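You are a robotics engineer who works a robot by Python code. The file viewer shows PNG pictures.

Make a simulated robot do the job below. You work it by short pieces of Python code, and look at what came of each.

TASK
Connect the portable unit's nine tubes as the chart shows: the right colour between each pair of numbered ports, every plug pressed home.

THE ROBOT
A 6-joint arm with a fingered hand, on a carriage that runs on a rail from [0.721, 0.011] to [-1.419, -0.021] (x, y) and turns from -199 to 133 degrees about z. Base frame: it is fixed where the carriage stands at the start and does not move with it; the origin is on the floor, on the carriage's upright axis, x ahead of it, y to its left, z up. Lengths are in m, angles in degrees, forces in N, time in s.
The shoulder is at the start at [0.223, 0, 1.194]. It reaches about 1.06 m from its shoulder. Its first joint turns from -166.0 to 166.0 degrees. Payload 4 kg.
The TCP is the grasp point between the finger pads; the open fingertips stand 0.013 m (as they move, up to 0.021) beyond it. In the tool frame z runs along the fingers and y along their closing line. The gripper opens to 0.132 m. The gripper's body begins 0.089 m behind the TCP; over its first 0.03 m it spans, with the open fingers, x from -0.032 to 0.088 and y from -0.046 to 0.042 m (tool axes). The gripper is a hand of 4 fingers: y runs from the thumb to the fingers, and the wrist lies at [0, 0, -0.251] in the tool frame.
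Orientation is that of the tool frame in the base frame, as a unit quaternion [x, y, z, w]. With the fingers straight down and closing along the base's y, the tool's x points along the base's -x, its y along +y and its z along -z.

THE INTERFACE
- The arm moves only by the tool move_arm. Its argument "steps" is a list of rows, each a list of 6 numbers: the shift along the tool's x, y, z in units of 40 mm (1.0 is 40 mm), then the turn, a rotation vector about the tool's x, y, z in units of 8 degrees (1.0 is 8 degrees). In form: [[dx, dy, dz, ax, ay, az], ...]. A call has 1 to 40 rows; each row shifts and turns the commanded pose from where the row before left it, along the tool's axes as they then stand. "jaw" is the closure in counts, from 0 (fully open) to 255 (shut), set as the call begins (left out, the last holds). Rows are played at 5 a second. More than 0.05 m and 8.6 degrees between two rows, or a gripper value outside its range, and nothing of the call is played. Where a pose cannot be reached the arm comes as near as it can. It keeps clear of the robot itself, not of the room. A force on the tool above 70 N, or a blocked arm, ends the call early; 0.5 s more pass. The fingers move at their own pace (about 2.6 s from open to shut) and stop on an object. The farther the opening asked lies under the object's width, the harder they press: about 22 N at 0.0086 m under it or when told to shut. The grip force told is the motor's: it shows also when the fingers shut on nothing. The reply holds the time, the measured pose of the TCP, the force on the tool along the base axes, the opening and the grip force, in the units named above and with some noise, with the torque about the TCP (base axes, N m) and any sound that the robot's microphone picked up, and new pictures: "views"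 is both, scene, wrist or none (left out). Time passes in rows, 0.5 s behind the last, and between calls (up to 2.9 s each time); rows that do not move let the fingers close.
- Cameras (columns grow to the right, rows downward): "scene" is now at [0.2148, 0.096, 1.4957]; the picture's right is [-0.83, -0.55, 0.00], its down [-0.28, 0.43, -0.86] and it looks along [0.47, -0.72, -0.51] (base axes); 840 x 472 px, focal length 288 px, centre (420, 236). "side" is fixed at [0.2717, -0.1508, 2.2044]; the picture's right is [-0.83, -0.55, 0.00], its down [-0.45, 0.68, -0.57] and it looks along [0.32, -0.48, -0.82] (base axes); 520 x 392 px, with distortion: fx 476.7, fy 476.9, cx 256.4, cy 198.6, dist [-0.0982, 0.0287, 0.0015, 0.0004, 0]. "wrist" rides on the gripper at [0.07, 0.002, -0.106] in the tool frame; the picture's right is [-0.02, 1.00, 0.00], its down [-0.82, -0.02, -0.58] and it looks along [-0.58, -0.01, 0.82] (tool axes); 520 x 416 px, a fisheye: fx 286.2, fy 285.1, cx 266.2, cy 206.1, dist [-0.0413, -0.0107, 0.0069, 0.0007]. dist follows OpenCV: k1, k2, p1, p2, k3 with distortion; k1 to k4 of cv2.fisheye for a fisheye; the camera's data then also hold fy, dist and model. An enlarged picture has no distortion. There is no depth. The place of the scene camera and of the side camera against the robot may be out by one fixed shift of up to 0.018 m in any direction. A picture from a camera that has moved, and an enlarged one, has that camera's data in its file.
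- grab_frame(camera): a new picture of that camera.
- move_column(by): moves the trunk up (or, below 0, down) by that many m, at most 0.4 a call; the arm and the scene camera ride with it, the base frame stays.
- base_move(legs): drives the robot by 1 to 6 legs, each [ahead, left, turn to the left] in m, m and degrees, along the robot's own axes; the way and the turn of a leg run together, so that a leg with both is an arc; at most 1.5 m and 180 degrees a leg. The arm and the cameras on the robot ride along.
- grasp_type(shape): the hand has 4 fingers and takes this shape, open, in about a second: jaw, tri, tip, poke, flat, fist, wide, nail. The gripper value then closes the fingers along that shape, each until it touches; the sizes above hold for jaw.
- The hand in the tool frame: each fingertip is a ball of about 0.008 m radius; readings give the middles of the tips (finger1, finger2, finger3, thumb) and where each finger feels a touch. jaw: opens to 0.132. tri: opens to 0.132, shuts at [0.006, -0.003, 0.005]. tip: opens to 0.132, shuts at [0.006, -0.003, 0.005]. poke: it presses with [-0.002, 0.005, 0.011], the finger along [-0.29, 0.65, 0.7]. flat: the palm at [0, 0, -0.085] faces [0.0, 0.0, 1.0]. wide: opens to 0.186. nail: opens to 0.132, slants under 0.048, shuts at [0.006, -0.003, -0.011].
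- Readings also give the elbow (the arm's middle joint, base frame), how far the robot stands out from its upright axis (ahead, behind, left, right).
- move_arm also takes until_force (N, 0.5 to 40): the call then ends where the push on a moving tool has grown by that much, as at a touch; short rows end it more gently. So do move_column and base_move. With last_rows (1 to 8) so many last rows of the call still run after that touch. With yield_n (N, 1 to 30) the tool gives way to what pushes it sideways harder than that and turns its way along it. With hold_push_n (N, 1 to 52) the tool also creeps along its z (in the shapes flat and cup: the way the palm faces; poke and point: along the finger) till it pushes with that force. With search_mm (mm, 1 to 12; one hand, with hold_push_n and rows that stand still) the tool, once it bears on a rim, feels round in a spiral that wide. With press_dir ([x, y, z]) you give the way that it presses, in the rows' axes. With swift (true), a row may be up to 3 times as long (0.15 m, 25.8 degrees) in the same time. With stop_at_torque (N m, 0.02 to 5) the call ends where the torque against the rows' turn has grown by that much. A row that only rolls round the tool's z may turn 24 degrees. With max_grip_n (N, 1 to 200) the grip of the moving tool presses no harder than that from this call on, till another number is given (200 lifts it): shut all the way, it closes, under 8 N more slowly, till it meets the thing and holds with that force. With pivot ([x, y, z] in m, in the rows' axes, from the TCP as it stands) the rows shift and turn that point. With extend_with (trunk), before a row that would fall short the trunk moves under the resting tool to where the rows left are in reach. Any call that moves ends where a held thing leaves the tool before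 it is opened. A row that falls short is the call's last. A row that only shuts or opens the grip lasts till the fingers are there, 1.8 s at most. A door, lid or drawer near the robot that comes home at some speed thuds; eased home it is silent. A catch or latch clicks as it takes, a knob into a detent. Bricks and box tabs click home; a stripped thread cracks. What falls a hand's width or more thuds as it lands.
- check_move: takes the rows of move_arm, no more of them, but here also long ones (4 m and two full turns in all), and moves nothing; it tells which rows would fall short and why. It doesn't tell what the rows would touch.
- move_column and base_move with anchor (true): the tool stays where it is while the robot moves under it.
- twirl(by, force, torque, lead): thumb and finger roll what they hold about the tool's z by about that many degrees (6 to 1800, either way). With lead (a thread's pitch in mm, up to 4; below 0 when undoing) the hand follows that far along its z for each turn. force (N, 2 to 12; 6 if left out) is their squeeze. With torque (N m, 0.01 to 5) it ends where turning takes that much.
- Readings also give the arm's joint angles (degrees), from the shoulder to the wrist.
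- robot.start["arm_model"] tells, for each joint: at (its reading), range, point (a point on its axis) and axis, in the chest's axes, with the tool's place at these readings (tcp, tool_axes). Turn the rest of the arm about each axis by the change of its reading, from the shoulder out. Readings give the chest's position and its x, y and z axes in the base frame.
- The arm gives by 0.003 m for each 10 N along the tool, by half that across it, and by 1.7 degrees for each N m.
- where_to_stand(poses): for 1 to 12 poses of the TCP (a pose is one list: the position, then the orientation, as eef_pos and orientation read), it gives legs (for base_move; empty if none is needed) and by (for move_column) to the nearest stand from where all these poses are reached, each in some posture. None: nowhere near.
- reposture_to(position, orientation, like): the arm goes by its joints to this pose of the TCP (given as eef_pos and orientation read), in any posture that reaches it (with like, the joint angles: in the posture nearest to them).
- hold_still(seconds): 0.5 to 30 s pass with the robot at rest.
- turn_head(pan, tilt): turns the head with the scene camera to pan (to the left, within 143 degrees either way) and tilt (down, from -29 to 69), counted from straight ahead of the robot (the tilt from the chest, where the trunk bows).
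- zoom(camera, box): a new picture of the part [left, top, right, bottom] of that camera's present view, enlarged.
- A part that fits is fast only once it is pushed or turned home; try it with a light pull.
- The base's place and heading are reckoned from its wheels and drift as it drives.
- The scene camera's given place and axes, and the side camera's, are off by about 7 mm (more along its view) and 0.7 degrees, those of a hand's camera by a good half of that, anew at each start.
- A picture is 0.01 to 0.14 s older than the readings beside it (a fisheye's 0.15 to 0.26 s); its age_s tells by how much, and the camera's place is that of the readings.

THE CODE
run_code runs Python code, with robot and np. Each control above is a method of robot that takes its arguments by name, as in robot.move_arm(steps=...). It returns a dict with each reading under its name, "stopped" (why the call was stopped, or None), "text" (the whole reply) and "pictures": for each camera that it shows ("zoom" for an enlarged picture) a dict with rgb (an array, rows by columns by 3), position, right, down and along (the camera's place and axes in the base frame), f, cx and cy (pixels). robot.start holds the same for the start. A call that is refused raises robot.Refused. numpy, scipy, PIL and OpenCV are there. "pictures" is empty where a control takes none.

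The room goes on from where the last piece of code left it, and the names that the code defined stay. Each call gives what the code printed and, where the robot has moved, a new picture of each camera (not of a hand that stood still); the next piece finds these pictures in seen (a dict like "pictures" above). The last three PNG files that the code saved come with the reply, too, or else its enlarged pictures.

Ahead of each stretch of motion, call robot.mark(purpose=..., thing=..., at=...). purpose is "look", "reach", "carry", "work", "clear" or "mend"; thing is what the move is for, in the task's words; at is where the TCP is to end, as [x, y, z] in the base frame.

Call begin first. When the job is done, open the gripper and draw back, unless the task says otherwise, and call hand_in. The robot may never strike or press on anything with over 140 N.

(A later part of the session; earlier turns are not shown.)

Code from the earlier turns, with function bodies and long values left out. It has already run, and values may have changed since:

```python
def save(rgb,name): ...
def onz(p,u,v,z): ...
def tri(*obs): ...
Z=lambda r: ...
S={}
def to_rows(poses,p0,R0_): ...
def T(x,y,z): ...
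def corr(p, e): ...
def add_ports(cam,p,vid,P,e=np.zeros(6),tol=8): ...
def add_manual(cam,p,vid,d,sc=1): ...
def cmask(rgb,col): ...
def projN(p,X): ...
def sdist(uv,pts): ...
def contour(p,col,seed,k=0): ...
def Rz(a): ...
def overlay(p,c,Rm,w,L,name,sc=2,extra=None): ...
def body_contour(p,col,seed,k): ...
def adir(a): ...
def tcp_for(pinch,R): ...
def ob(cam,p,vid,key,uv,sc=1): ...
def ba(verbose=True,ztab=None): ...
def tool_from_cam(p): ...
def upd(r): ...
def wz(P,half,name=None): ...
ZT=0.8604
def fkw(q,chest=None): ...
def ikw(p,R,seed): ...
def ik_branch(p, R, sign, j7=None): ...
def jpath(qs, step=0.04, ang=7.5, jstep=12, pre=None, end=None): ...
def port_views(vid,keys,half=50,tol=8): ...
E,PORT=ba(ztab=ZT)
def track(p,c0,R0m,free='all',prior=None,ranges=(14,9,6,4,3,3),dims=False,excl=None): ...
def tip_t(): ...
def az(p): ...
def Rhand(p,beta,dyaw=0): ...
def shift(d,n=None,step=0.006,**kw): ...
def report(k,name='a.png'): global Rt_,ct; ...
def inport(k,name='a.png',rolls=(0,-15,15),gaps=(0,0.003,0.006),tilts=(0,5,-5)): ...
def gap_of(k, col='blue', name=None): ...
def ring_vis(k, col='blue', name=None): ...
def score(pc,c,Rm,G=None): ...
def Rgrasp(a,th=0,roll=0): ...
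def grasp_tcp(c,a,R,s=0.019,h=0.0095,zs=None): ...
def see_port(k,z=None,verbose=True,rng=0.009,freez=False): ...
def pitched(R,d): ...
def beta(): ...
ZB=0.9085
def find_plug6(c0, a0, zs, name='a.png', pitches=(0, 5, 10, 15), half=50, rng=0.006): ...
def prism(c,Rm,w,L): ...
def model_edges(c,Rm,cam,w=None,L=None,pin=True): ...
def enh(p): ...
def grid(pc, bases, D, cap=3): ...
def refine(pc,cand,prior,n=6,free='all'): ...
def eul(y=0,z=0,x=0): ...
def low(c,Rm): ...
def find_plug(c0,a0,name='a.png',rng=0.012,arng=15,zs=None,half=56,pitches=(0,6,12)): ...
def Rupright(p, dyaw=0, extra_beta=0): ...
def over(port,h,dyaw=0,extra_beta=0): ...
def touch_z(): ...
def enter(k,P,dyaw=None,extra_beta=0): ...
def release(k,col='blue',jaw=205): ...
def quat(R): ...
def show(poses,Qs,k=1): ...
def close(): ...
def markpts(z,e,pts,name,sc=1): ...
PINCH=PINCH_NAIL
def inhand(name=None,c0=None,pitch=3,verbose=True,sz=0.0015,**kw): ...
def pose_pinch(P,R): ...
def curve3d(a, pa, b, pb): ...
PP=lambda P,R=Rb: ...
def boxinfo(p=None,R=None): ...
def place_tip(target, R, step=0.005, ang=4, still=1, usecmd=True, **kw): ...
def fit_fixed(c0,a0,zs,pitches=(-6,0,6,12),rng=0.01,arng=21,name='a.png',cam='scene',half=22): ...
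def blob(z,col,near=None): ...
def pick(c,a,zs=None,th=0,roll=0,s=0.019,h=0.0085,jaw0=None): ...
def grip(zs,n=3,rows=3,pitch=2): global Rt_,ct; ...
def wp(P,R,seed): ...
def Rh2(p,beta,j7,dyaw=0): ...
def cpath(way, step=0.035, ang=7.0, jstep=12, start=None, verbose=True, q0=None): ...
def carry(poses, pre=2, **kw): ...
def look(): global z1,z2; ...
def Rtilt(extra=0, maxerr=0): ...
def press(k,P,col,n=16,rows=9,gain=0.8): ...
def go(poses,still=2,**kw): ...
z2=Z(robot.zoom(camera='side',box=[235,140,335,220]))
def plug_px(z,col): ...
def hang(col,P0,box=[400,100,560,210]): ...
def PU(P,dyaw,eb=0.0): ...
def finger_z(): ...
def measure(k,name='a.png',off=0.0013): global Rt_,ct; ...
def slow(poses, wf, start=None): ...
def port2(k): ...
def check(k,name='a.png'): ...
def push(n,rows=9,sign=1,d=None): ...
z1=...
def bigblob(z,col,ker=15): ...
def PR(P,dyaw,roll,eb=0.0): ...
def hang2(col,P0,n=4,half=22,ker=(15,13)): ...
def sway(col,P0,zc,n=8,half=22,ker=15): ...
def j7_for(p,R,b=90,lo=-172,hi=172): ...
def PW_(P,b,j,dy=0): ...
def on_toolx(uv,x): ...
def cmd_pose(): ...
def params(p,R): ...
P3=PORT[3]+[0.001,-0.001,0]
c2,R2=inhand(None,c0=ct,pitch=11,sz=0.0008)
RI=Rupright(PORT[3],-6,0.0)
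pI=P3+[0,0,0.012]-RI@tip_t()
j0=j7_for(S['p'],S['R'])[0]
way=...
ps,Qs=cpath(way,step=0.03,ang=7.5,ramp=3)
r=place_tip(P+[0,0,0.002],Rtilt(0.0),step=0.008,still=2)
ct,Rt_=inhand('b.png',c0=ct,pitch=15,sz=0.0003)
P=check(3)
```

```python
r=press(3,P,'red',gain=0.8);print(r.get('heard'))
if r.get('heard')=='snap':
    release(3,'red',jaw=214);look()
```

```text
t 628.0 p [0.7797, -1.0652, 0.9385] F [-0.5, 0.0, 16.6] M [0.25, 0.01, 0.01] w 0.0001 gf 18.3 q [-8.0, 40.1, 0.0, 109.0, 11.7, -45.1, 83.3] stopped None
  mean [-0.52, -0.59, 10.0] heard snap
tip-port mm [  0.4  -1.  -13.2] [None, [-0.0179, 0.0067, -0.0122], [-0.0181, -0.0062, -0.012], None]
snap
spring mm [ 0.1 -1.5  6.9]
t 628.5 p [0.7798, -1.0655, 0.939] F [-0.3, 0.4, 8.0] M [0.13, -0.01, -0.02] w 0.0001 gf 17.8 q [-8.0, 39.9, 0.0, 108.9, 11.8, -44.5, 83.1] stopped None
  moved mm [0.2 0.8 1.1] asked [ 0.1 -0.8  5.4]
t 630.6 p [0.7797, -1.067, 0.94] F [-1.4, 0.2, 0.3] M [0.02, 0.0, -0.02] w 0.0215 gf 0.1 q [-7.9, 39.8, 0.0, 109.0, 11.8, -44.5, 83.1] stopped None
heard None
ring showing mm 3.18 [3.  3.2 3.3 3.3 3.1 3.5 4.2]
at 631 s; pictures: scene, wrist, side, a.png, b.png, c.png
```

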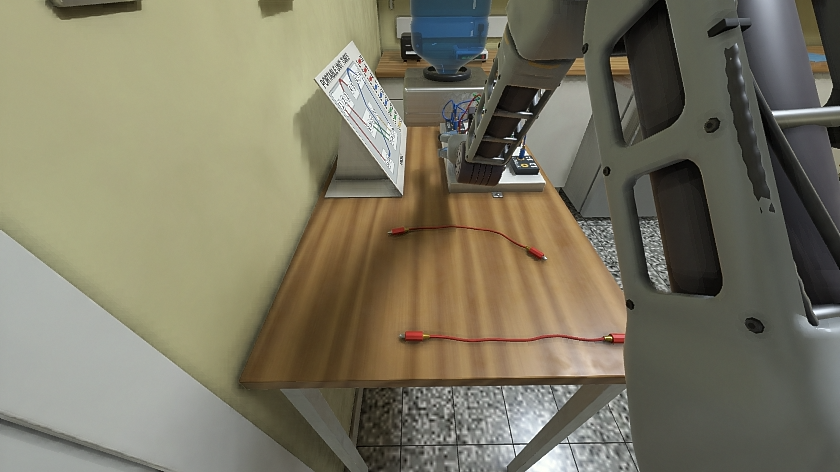

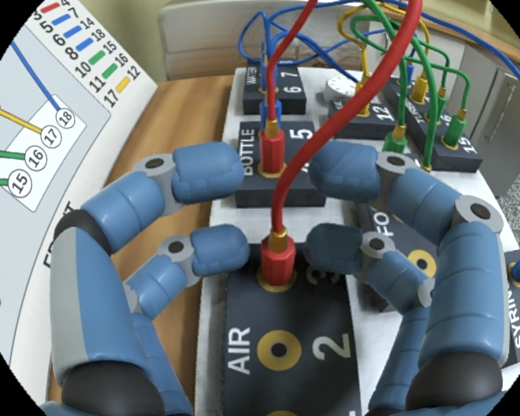

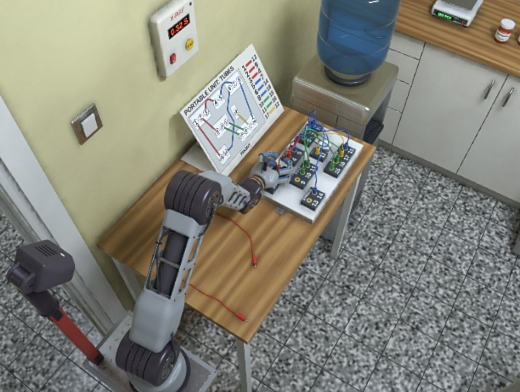

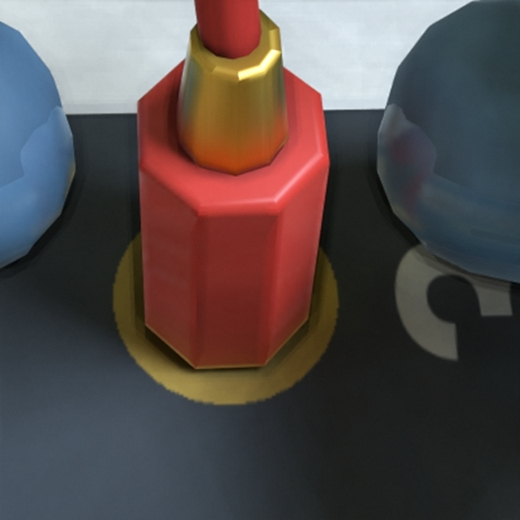

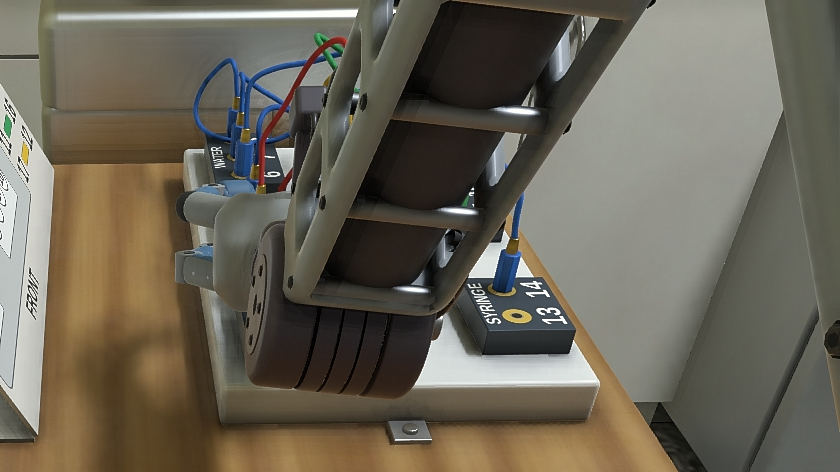

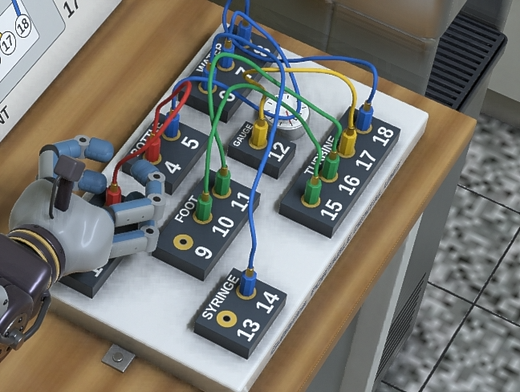

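```python
tB=Z(robot.zoom(camera='scene',box=[375,205,565,312]));save(tB['rgb'],'a.png')
tC=Z(robot.zoom(camera='scene',box=[505,230,565,275]));save(tC['rgb'],'b.png')
```

```text
at 631 s; pictures: a.png, b.png
```

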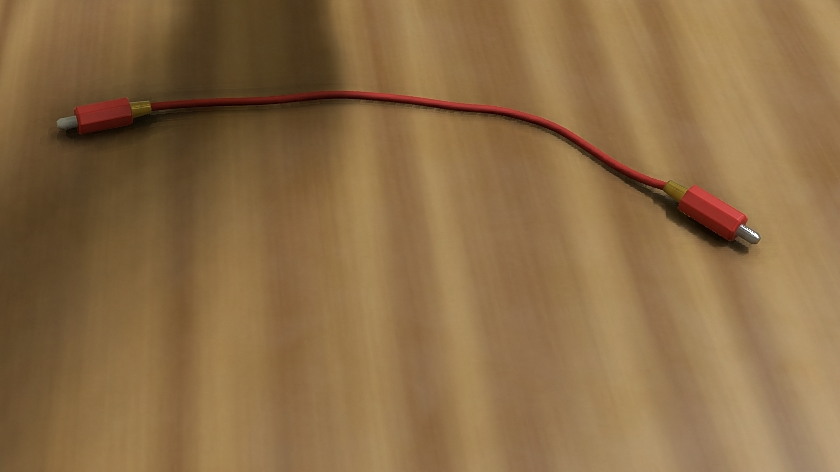

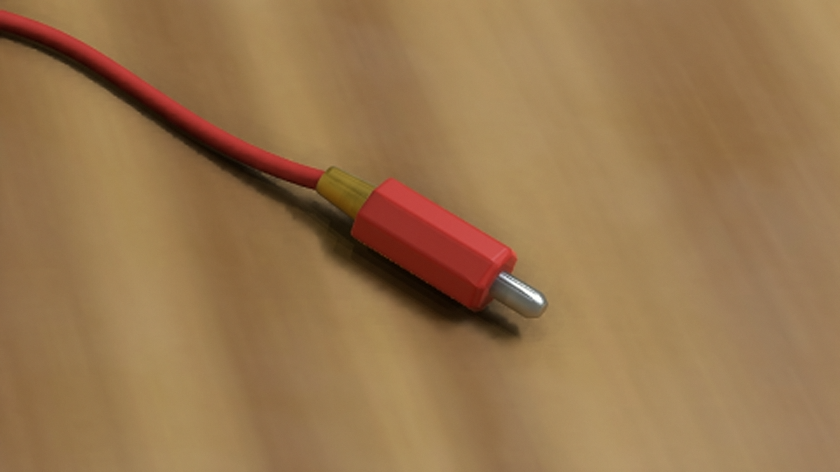

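```python
a=corr(tC,E['scene']);h=ZT+0.0065;o=np.array([0.0012,0.001,0])
t_,c_,k_=[onz(a,*v,h)+o for v in ((545,308),(433,244),(322,179))]
cG=c_;aG=np.degrees(np.arctan2(*(t_-k_)[1::-1]))%360;print(t_,c_,k_,aG)
Rg=Rgrasp(aG,0.2);pg=grasp_tcp(cG,aG,Rg,h=0.008,zs=ZT);jf,e=j7_for(pg,Rg);print(pg,jf,e)
ps,Qs=cpath([(T(0.005,0.002,-0.035),S['R']),([0.772,-0.975,1.0],22,88,0),([0.74,-0.88,1.03],45,74,0),([0.695,-0.78,1.0],74,55,0),(pg+[0.001,-0.002,0.08],88,jf,0),(pg+[0,0,0.04],90,jf,0)],step=0.04,ang=7.8)
show(ps,Qs,2);print(len(ps))
c=robot.check_move(steps=to_rows(ps,S['p'],S['R'])[:40]);print(c['text'][:200])
if c['text'].startswith('every row'):
    robot.mark(purpose='reach',thing='red tube for 2-9, first plug',at=[float(v) for v in pg])
    r=go(ps,jaw=214)
    cG,aG=find_plug(cG,aG,'a.png',rng=0.009,arng=9,zs=ZT,pitches=(0,6));look()
```

```text
[ 0.6488 -0.7108  0.8669] [ 0.6643 -0.7269  0.8669] [ 0.6803 -0.744   0.8669] 133.42597121394542
[ 0.6801 -0.7457  0.8573] 44.099999999987716 0.20043212812312858
n 16 ok True err 0.0 
 min [ -8.   4. 109.  -0. -46.  44.] max [  3.  40. 124.  12.  46.  88.] maxstep [ 2.  7.  5.  6. 11.  5.] end [  3.  17. 120.   0.  43.  44.]
[ 0.78  -1.055  0.943] b 15 [ -8.  38. 111.  12. -45.  83.]
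[ 0.775 -1.001  0.98 ] b 18 [ -7.  29. 120.   6. -41.  86.]
[ 0.762 -0.937  1.016] b 30 [ -5.  15. 124.  -0. -20.  84.]
[ 0.743 -0.888  1.03 ] b 43 [ -4.   8. 123.   0.   2.  75.]
[ 0.722 -0.838  1.025] b 56 [ -2.   4. 122.   0.  20.  67.]
[ 0.7   -0.792  1.007] b 70 [  1.   5. 120.   0.  35.  58.]
[ 0.686 -0.758  0.972] b 83 [  2.   9. 118.   0.  46.  48.]
[ 0.68  -0.746  0.909] b 90 [  3.  16. 120.   0.  44.  44.]
16
every row is in reach
fingertips at the last pose, as now bent (base frame): [[0.679, -0.772, 0.905], [0.653, -0.746, 0.906], [0.681, -0.72, 0.906], [0.706, -0.747, 0.905]]
t 634.4 p [0.6775, -0.7474, 0.8942] F [-0.3, 0.5, 1.0] M [-0.01, 0.0, -0.03] w 0.0215 gf 0.1 q [3.3, 17.4, 0.0, 120.1, -0.3, 42.5, 43.8] stopped None
  miss mm [-1.6 -0.8 -1.5] deg [0.05 0.23 0.34]
plug at [ 0.6662 -0.7259  0.8672] a 131.7 pin down -1.3 score 576 med 0.23 in tool [-0.0233 -0.0055  0.0287]
at 634 s; pictures: scene, wrist, side, a.png, b.png, c.png
```

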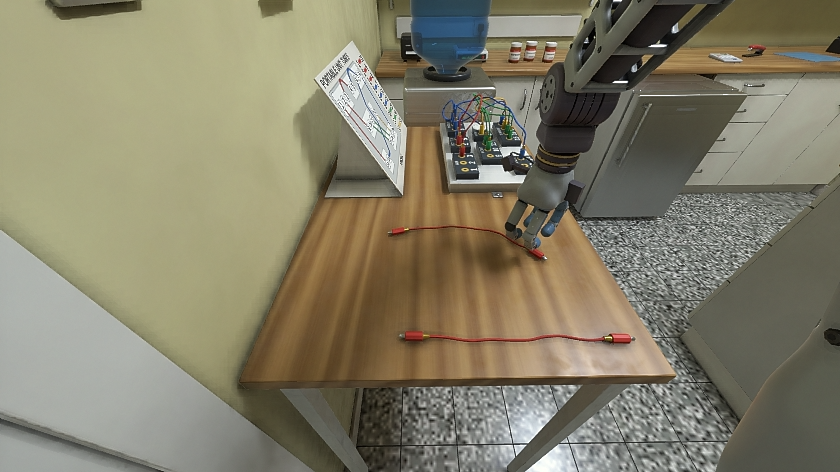

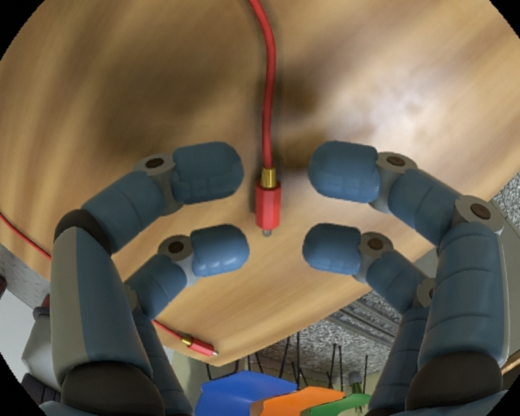

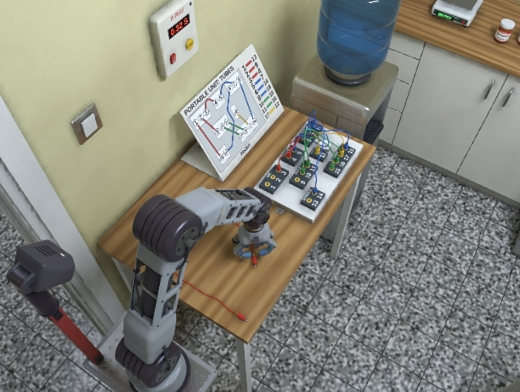

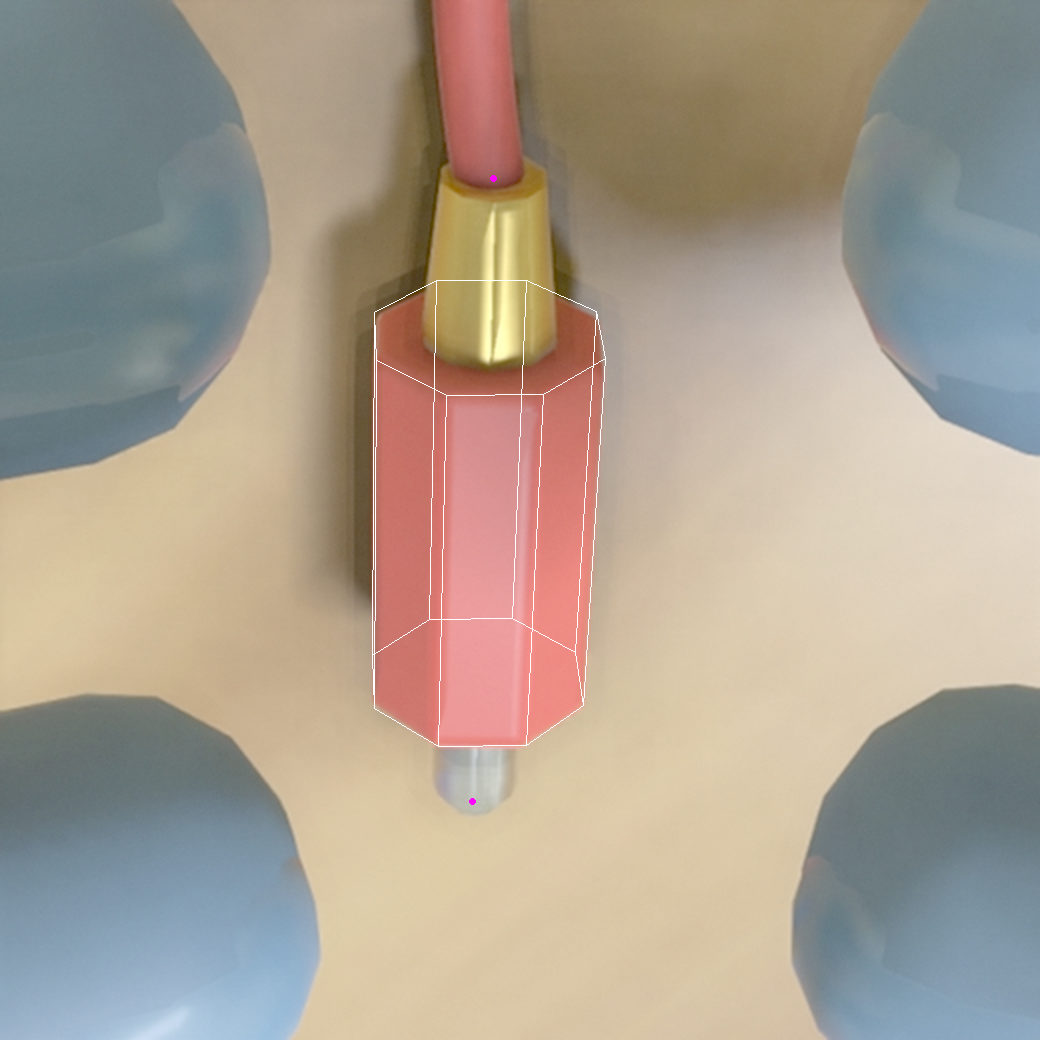

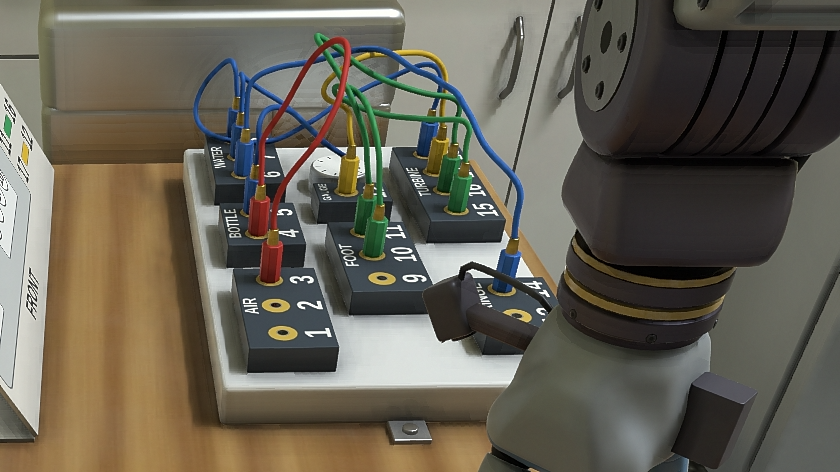

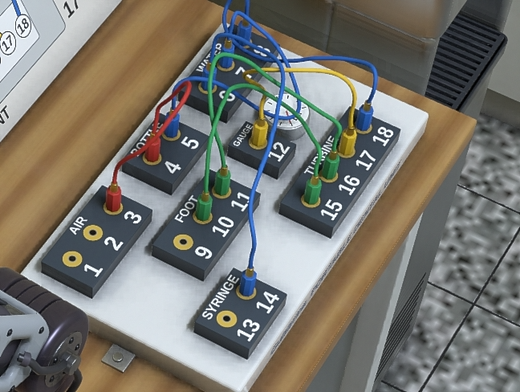

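```python
a_=corr(z1,E['scene']);b_=corr(z2,E['side'])
for n,(p1,p2) in dict(redapex=((341,41),(187,83)),rednear=((300,155),(135,152)),blue14a=((520,200),(252,255)),blue14b=((490,155),(252,215))).items():print(n,tri((a_,*p1),(b_,*p2)))
r=pick(cG,aG+0.7,zs=ZT,th=0.0,h=0.008,s=0.0188)
grip(ZT,n=3,rows=2,pitch=0)
```

```text
redapex (array([ 0.7431, -1.1059,  1.0456]), [0.003, 0.003])
rednear (array([ 0.7659, -1.0569,  0.9895]), [0.0009, 0.0009])
blue14a (array([ 0.6273, -1.0308,  0.9696]), [0.0027, 0.0027])
blue14b (array([ 0.6441, -1.0559,  0.9882]), [0.0028, 0.0028])
t 635.5 p [0.683, -0.7445, 0.8571] F [-0.2, 0.1, 4.2] M [-0.02, -0.07, -0.01] w 0.0215 gf 0.0 q [3.2, 21.0, 0.0, 122.2, 0.5, 36.8, 45.1] stopped None
  miss mm [-0.4  1.   0.7] deg [ 0.03 -0.25 -0.43]
pinch height 0.0087 plug in tool [-0.0233 -0.001  -0.0092] [[0.0181, 0.016, -0.0027], None, [-0.0201, -0.0162, -0.0032], [0.0175, -0.0164, -0.0035]]
t 636.2 p [0.683, -0.7446, 0.857] F [0.3, 0.1, 2.6] M [0.0, 0.03, 0.0] w 0.0213 gf 0.0 q [3.2, 21.0, 0.0, 122.3, 0.5, 36.8, 45.1] stopped None
pinch height 0.0085 [[0.0183, 0.0184, -0.0024], [-0.0188, 0.0173, -0.0028], None, [0.0184, -0.0183, -0.0028]]
t 637.7 p [0.6827, -0.7448, 0.8571] F [-0.5, 0.3, 3.9] M [-0.06, -0.04, -0.01] w 0.0041 gf 5.3 q [3.2, 20.9, 0.0, 122.3, 0.6, 36.7, 44.9] stopped None
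pinch height 0.0086 [[0.0181, 0.0068, -0.0109], [-0.0181, 0.0143, -0.0113], [-0.0185, -0.0127, -0.0111], [0.0185, -0.0083, -0.0092]] [[0.0179, 0.0072, -0.0025], [-0.0181, 0.007, -0.0106], [-0.0178, -0.006, -0.011], [0.0176, -0.0063, -0.0027]]
in hand: centre [-0.0228 -0.0016 -0.0097] pitch -2.8 side -0.4 roll 1.9 tip [-0.0453 -0.0017 -0.0108] score 679 med 0.22
touch z -0.010440000000000001
at 638 s; pictures: scene, wrist, side, a.png
```

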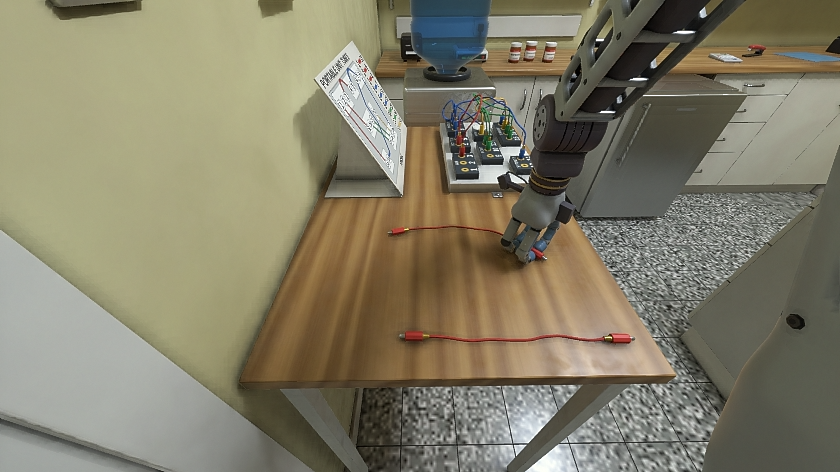

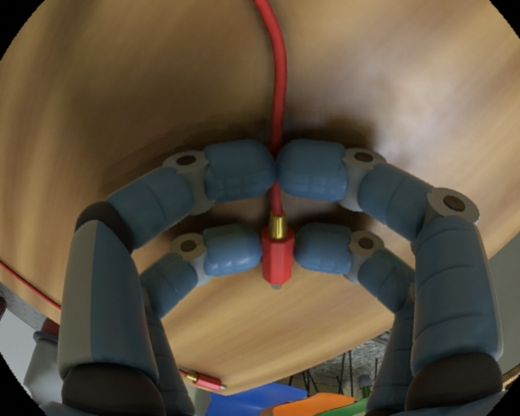

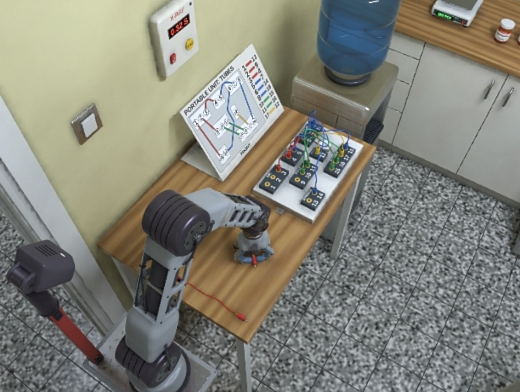

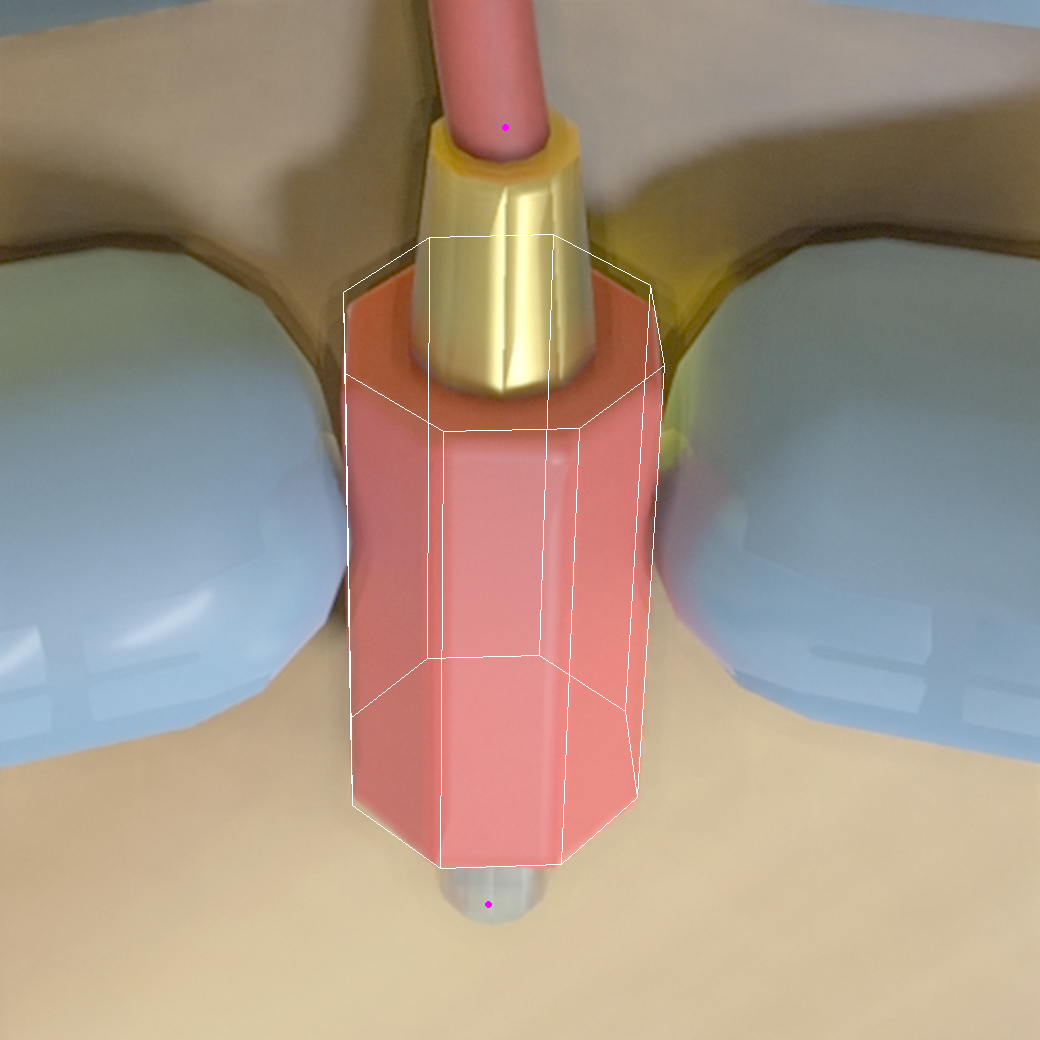

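```python
P2=PORT[2]+[0.0015,-0.0005,0]
RI=Rupright(PORT[2],20,1.5);pI=P2+[0,0,0.012]-RI@tip_t();boxinfo(pI-[0,0,0.022],RI)
j0=j7_for(S['p'],S['R'])[0]
way=[(S['p']+[0,-0.001,0.022],90,j0,0),PW_([0.675,-0.75,0.96],76,44),PW_([0.69,-0.80,1.04],52,50),PW_([0.718,-0.875,1.06],24,68,0),PW_([0.757,-0.96,1.025],5,86,13),(pI+[0,0.002,0.018],RI)]
ps,Qs=cpath(way,step=0.028,ang=7.3,ramp=3)
show(ps,Qs,2);print(len(ps))
c=robot.check_move(steps=to_rows(ps,S['p'],S['R'])[:40]);print(c['text'][:200])
if c['text'].startswith('every row'):
    robot.mark(purpose='carry',thing='red tube for 2-9, first plug to port 2',at=[float(v) for v in pI])
    r=carry(ps,pre=2,jaw=255,max_grip_n=18)
    if not r['stopped']:P=measure(2,off=0.0026)
    look()
```

```text
box bottom corners [[0.7432, -0.9252, 0.8886], [0.7294, -0.8974, 0.8879], [0.7306, -0.9314, 0.8887], [0.7169, -0.9036, 0.888]]
n 22 ok True err 0.0 
 min [ -2.  -0. 115. -32. -70.  44.] max [  4.  40. 132.   1.  41. 102.] maxstep [1. 6. 4. 7. 9. 9.] end [  4.  40. 115. -32. -70. 102.]
[ 0.681 -0.744  0.866] b 90 [  3.  20. 122.   0.  38.  45.]
[ 0.682 -0.751  0.911] b 86 [  3.  15. 121.   0.  41.  45.]
[ 0.687 -0.77   0.961] b 74 [  2.   7. 124.   0.  33.  44.]
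[ 0.693 -0.793  1.009] b 63 [  1.   2. 125.   0.  26.  46.]
[ 0.702 -0.824  1.044] b 50 [  0.  -0. 127.   0.  13.  51.]
[ 0.711 -0.853  1.062] b 37 [ -1.   0. 130.  -0.  -3.  58.]
[ 0.722 -0.885  1.071] b 26 [ -2.   4. 132.  -0. -20.  66.]
[ 0.737 -0.922  1.066] b 16 [ -1.  12. 131.  -9. -38.  81.]
[ 0.755 -0.96   1.049] b 7 [  2.  22. 127. -22. -54.  95.]
[ 0.773 -0.998  1.017] b 1 [  4.  33. 120. -29. -65. 101.]
[ 0.782 -1.017  0.988] b -1 [  4.  39. 116. -31. -70. 102.]
22
every row is in reach
fingertips at the last pose, as now bent (base frame): [[0.775, -1.012, 0.999], [0.769, -1.016, 0.963], [0.793, -1.004, 0.963], [0.789, -1.005, 1.0]]
cmd-meas mm [0. 0. 0.]
t 643.1 p [0.7855, -1.02, 0.9801] F [0.4, -0.6, -0.2] M [-0.01, 0.02, 0.02] w 0.0019 gf 18.5 q [3.6, 40.4, 0.0, 115.2, -31.4, -70.1, 101.9] stopped None
  miss mm [ 2.  -1.2 -3. ] touch [None, [-0.0177, 0.0074, -0.0117], [-0.0182, -0.0058, -0.012], None] heard None
finger z -0.0118 touch z -0.0118 prior -0.01
in hand: centre [-0.0244 -0.0014 -0.0101] pitch -3.7 side 0.5 roll 2.6 tip [-0.0468 -0.0012 -0.0116] score 660 med 0.29
port 2 [ 0.7789 -1.0114  0.9085] off mm [ 0.2 -0.2  0. ] ring d 18.22 n 388 by size [-0.2  0.8  1.7]
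tip-port mm [ 2.4  0.9 25.5] axis [-0.035  0.03  -0.999] beta -1.2
at 647 s; pictures: scene, wrist, side, a.png, b.png, c.png
```

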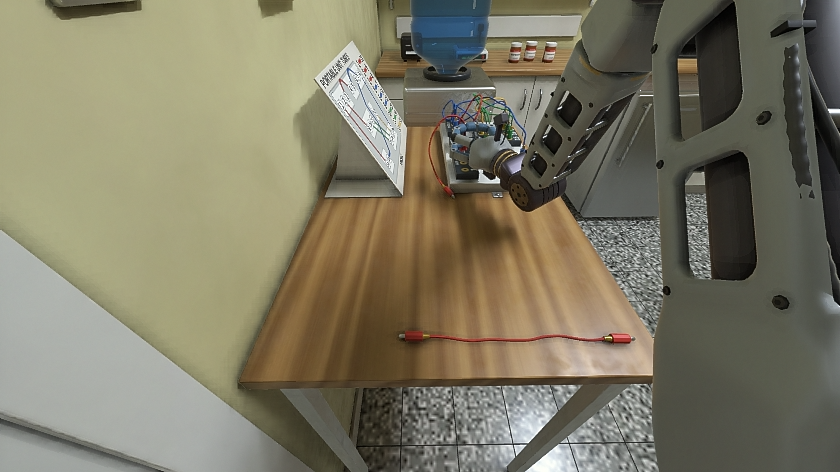

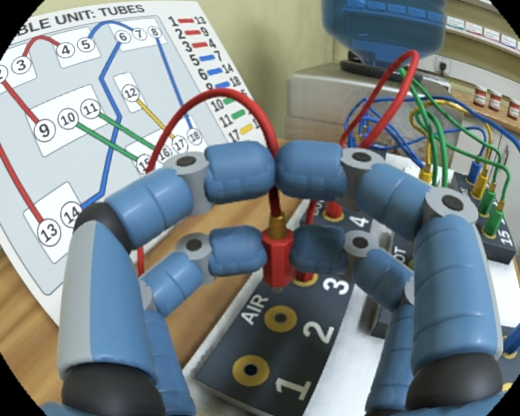

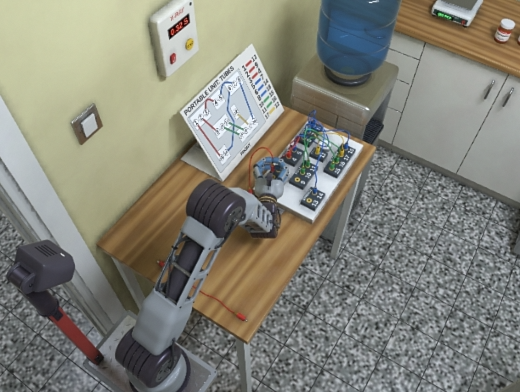

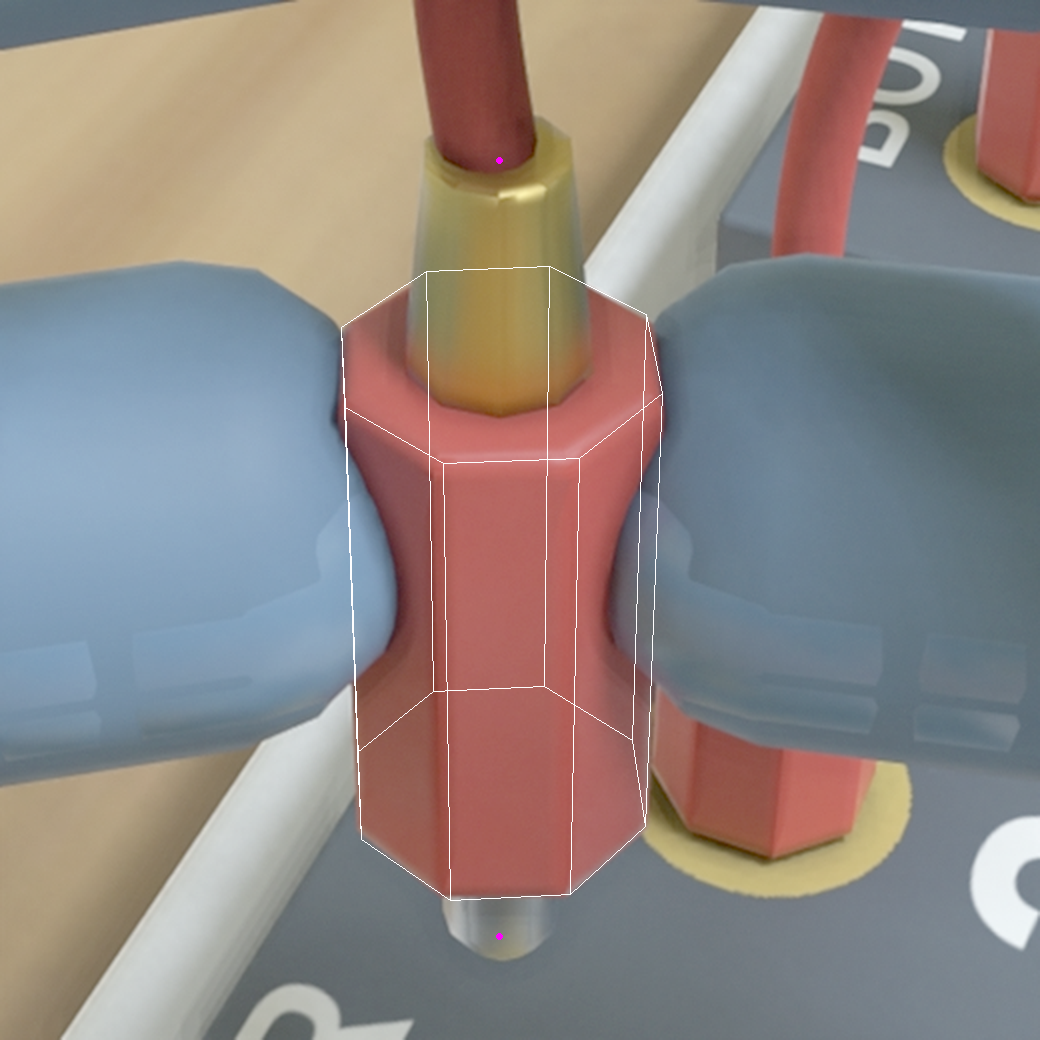

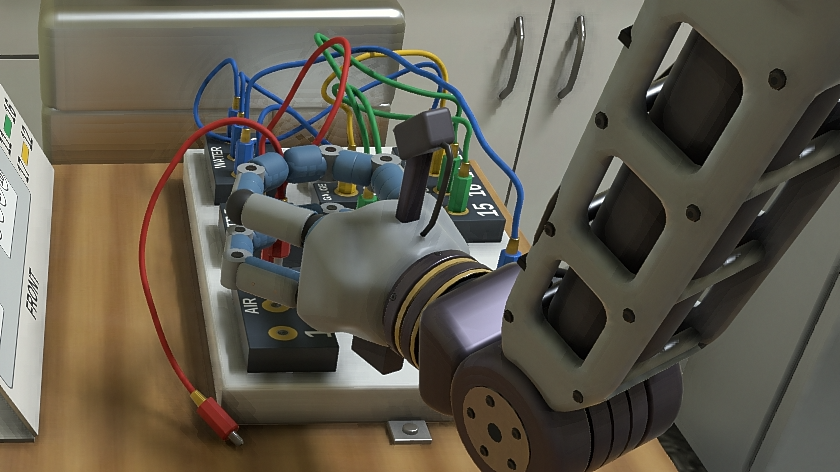

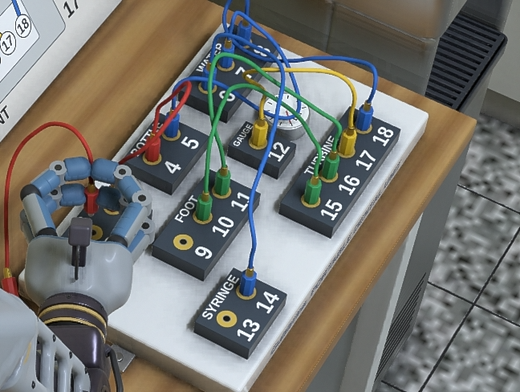

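```python
a_=corr(z1,E['scene']);b_=corr(z2,E['side'])
print('tip',onz(a_,240,443,ZT+0.003)+o,'collar',tri((a_,193,392),(b_,7,268)),'leftmost',tri((a_,143,250),(b_,8,180)),'top',tri((a_,232,121),(b_,52,124)))
def clearance(tip,a,s=0.019):
    c=np.r_[tip,ZT+0.0065]-0.0225*adir(a);R=Rgrasp(a,0);p=grasp_tcp(c,a,R,h=0.008,zs=ZT,s=s)
    J=np.array([[0.019,-0.011,0.008],[0.039,-0.0187,0.0105],[0.056,-0.0485,0.0115],[0.036,-0.085,0.012]]);Q=np.vstack([J[i]+(J[i+1]-J[i])*t for i in range(3) for t in np.linspace(0,1,6)])
    Pt=[(x,sg*q[0],q[1],q[2]) for q in Q for x in (-0.018,0.018) for sg in (-1,1)]+[(0.095,y,-0.10,0.012) for y in (-0.012,0.012)]+[(-0.05,0,-0.11,0.01)]
    Pt=np.array(Pt);W=p+Pt[:,:3]@R.T;rr=Pt[:,3]
    def box(hi):return np.linalg.norm(np.maximum(W-hi,0),axis=1)
    d=[box(np.array([0.8175,-0.9435,0.893])),box(np.array([0.805,-0.957,ZB]))]
    ds=np.maximum((0.9345+0.57*(W[:,2]-ZT)-W[:,0])/np.hypot(1,0.57),0);d.append(np.hypot(ds,np.maximum(W[:,1]+0.9285,0)))
    return min((x-rr).min() for x in d)
for a in (80,100,120,140,160):
    print('a',a)
    for y in (-0.87,-0.885,-0.90,-0.915,-0.93,-0.945):print('  y',y,[int(round(1000*clearance(np.array([x,y]),a))) for x in np.arange(0.80,0.901,0.01)])
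```

```text
tip [ 0.8074 -0.9201  0.8634] collar (array([ 0.8342, -0.9496,  0.8817]), [0.0009, 0.0009]) leftmost (array([ 0.8634, -0.9919,  0.954 ]), [0.0046, 0.0046]) top (array([ 0.8203, -1.0076,  1.0323]), [0.005, 0.005])
a 80
  y -0.87 [-5, -2, 3, 5, 5, 5, 6, 6, 7, 10, 4]
  y -0.885 [-9, -9, -9, -9, -9, -9, -9, -9, -7, 0, 0]
  y -0.9 [-11, -11, -11, -11, -11, -11, -11, -11, -9, -1, -1]
  y -0.915 [-12, -12, -12, -12, -12, -12, -12, -12, -9, -1, -1]
  y -0.93 [-12, -12, -12, -12, -12, -12, -12, -12, -9, -1, -1]
  y -0.945 [-12, -12, -12, -12, -12, -12, -12, -12, -9, -1, -1]
a 100
  y -0.87 [-10, -10, -10, -10, -10, -10, -7, 1, 3, -6, -10]
  y -0.885 [-12, -12, -12, -12, -12, -12, -7, 1, 2, -7, -12]
  y -0.9 [-12, -12, -12, -12, -12, -12, -7, -1, 2, -7, -12]
  y -0.915 [-12, -12, -12, -12, -12, -12, -10, -3, 2, -7, -12]
  y -0.93 [-12, -12, -12, -12, -12, -12, -10, -3, 2, -7, -12]
  y -0.945 [-12, -12, -12, -12, -12, -12, -10, -3, 2, -7, -12]
a 120
  y -0.87 [-11, -11, -11, -10, -1, 8, 13, 11, 7, 3, -4]
  y -0.885 [-12, -12, -12, -10, -3, -2, 3, -1, -6, -9, -9]
  y -0.9 [-12, -12, -12, -11, -11, -8, 1, -3, -11, -12, -12]
  y -0.915 [-12, -12, -12, -12, -12, -8, 1, -3, -11, -12, -12]
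  y -0.93 [-12, -12, -12, -12, -12, -8, 1, -3, -11, -12, -12]
  y -0.945 [-12, -12, -12, -12, -12, -8, 1, -3, -11, -12, -12]
a 140
  y -0.87 [-10, -1, 4, 4, 7, 9, 0, -8, -12, -12, -12]
  y -0.885 [-10, -10, -10, -9, 1, 9, 0, -8, -12, -12, -12]
  y -0.9 [-12, -12, -11, -9, 1, 9, 0, -8, -12, -12, -12]
  y -0.915 [-12, -12, -11, -9, 1, 6, -2, -10, -12, -12, -12]
  y -0.93 [-12, -12, -11, -9, 1, 6, -2, -10, -12, -12, -12]
  y -0.945 [-12, -12, -11, -9, 1, 6, -2, -10, -12, -12, -12]
a 160
  y -0.87 [3, 3, 7, 14, 6, -2, -11, -12, -12, -12, -12]
  y -0.885 [-10, -8, 1, 8, 0, -7, -11, -12, -12, -12, -12]
  y -0.9 [-11, -8, 1, 8, -1, -10, -12, -12, -12, -12, -12]
  y -0.915 [-11, -8, 1, 8, -1, -10, -12, -12, -12, -12, -12]
  y -0.93 [-11, -8, 1, 8, -1, -10, -12, -12, -12, -12, -12]
  y -0.945 [-11, -8, 1, 8, -1, -10, -12, -12, -12, -12, -12]
at 647 s; pictures: none, as the robot has not moved
```

```python
ps,Qs=cpath([PR([0.773,-0.995,1.02],20,-22),PR([0.755,-0.96,1.085],18,-55),PR([0.75,-0.925,1.128],16,-76),PR([0.761,-0.878,1.136],15,-80)],step=0.02,ang=7,ramp=2)
show(ps,Qs,2)
c=robot.check_move(steps=to_rows(ps,S['p'],S['R'])[:40]);print(c['text'][:200])
if c['text'].startswith('every row'):
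    robot.mark(purpose='mend',thing='red tube for 2-9: loose end away from the plate corner',at=[float(v) for v in ps[-1][0]])
    r=go(ps);print(T(*PINCH))
    r=upd(robot.hold_still(seconds=4))
    X,za,zb=hang2('red',[0.835,-0.862,0.895],n=4,half=24,ker=(13,11));print(X,X-T(*PINCH))
    save(za['rgb'],'a.png');save(zb['rgb'],'b.png')
```

```text
n 16 ok True err 0.0 
 min [  2.   9. 115. -32. -70.  24.] max [  4.  40. 137. -25. -62. 102.] maxstep [0. 3. 3. 1. 1. 7.] end [  2.   9. 137. -25. -63.  24.]
[ 0.785 -1.019  0.987] b -2 [  4.  40. 115. -32. -70. 100.]
[ 0.784 -1.009  1.018] b -3 [  4.  36. 117. -31. -70.  90.]
[ 0.781 -0.996  1.049] b -4 [  4.  32. 119. -31. -69.  78.]
[ 0.776 -0.982  1.073] b -4 [  4.  28. 122. -30. -67.  65.]
[ 0.772 -0.966  1.095] b -4 [  4.  23. 125. -29. -65.  52.]
[ 0.77  -0.948  1.119] b -4 [  4.  19. 127. -28. -63.  38.]
[ 0.771 -0.919  1.137] b -4 [  3.  13. 132. -26. -62.  28.]
[ 0.78  -0.886  1.141] b -4 [  2.  10. 136. -25. -62.  24.]
every row is in reach
fingertips at the last pose, as now bent (base frame): [[0.793, -0.864, 1.15], [0.759, -0.876, 1.149], [0.763, -0.876, 1.127], [0.797, -0.864, 1.137]]
t 653.5 p [0.7833, -0.8804, 1.1426] F [-0.1, 0.4, -1.0] M [0.0, -0.01, 0.01] w 0.0019 gf 18.1 q [1.9, 9.0, 0.0, 137.0, -25.3, -62.2, 24.1] stopped None
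  miss mm [ 0.3 -0.5  1.4] deg [ 0.04  0.18 -0.18]
[ 0.7613 -0.8784  1.1374]
[]
Traceback (most recent call last):
  File "code244", line 8, in <module>
    X,za,zb=hang2('red',[0.835,-0.862,0.895],n=4,half=24,ker=(13,11));print(X,X-T(*PINCH))
            ~~~~~^^^^^^^^^^^^^^^^^^^^^^^^^^^^^^^^^^^^^^^^^^^^^^^^^^^^
  File "code183", line 7, in hang2
    L=np.array(L);print(L.round(4));return L[:,:3].mean(0),za,zb
                                           ~^^^^^^
IndexError: too many indices for array: array is 1-dimensional, but 2 were indexed
at 658 s; pictures: scene, wrist, side, 1489_zoom.png, 1491_zoom.png, 1493_zoom.png
```

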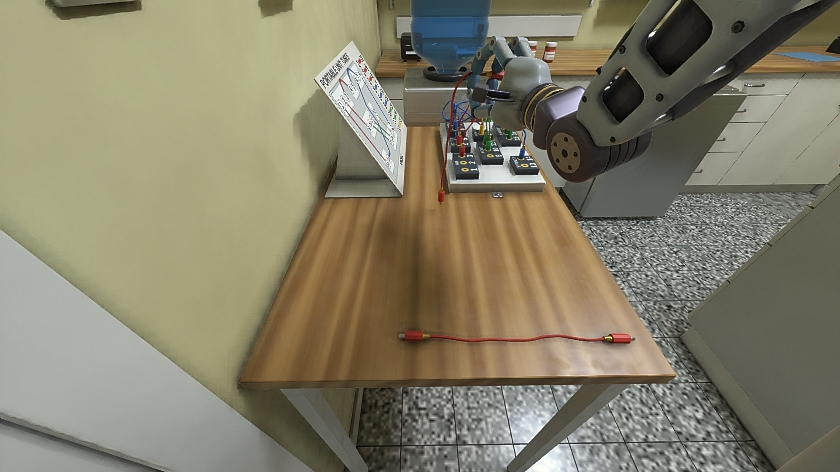

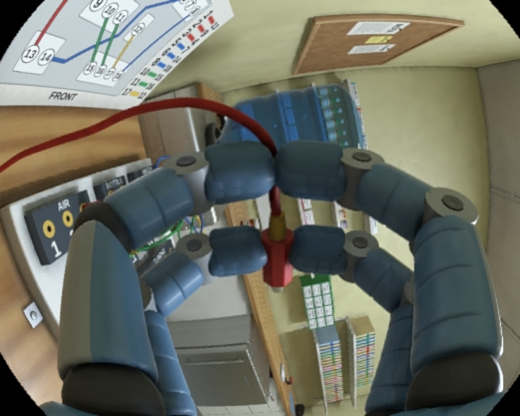

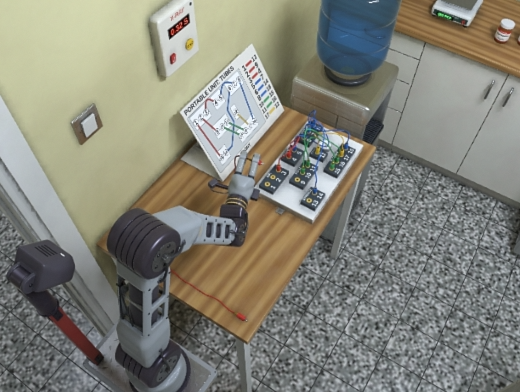

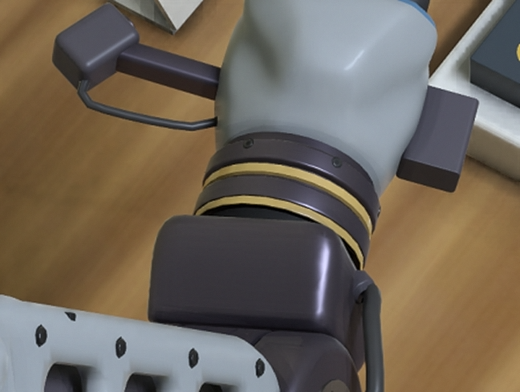

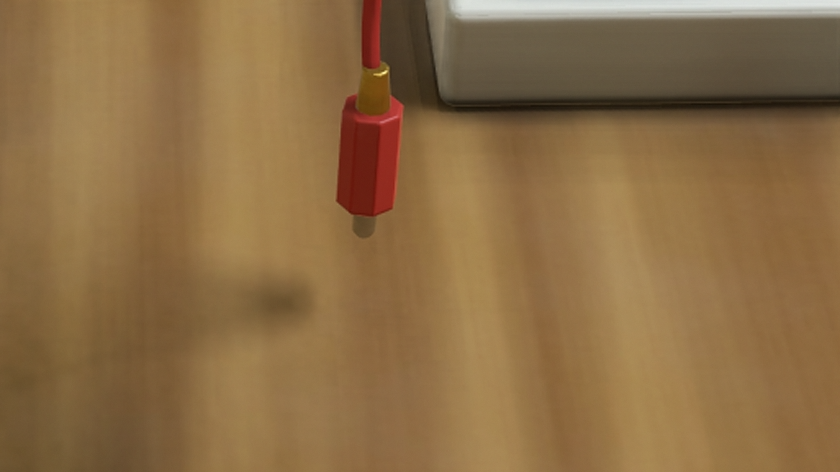

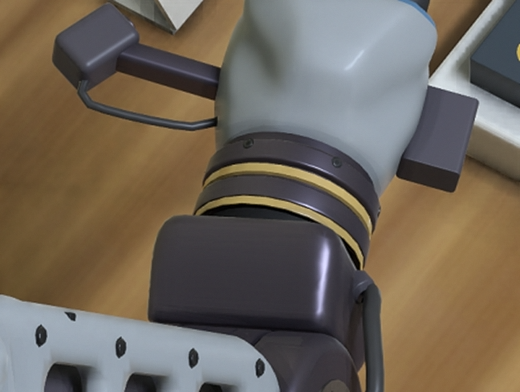

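```python
L=sway('red',[0.835,-0.862,0.895],0.897,n=6,half=24,ker=13)
X=(L.max(0)+L.min(0))/2;print(X-T(*PINCH))
```

```text
[[0.839, -0.871], [0.837, -0.877], [0.835, -0.88], [0.831, -0.883], [0.829, -0.884], [0.828, -0.882]] mid [ 0.8336 -0.8775  0.897 ] amp [0.0056 0.0066 0.    ]
[ 0.0724  0.0012 -0.2405]
at 662 s; pictures: 1502_zoom.png, 1504_zoom.png, 1506_zoom.png
```

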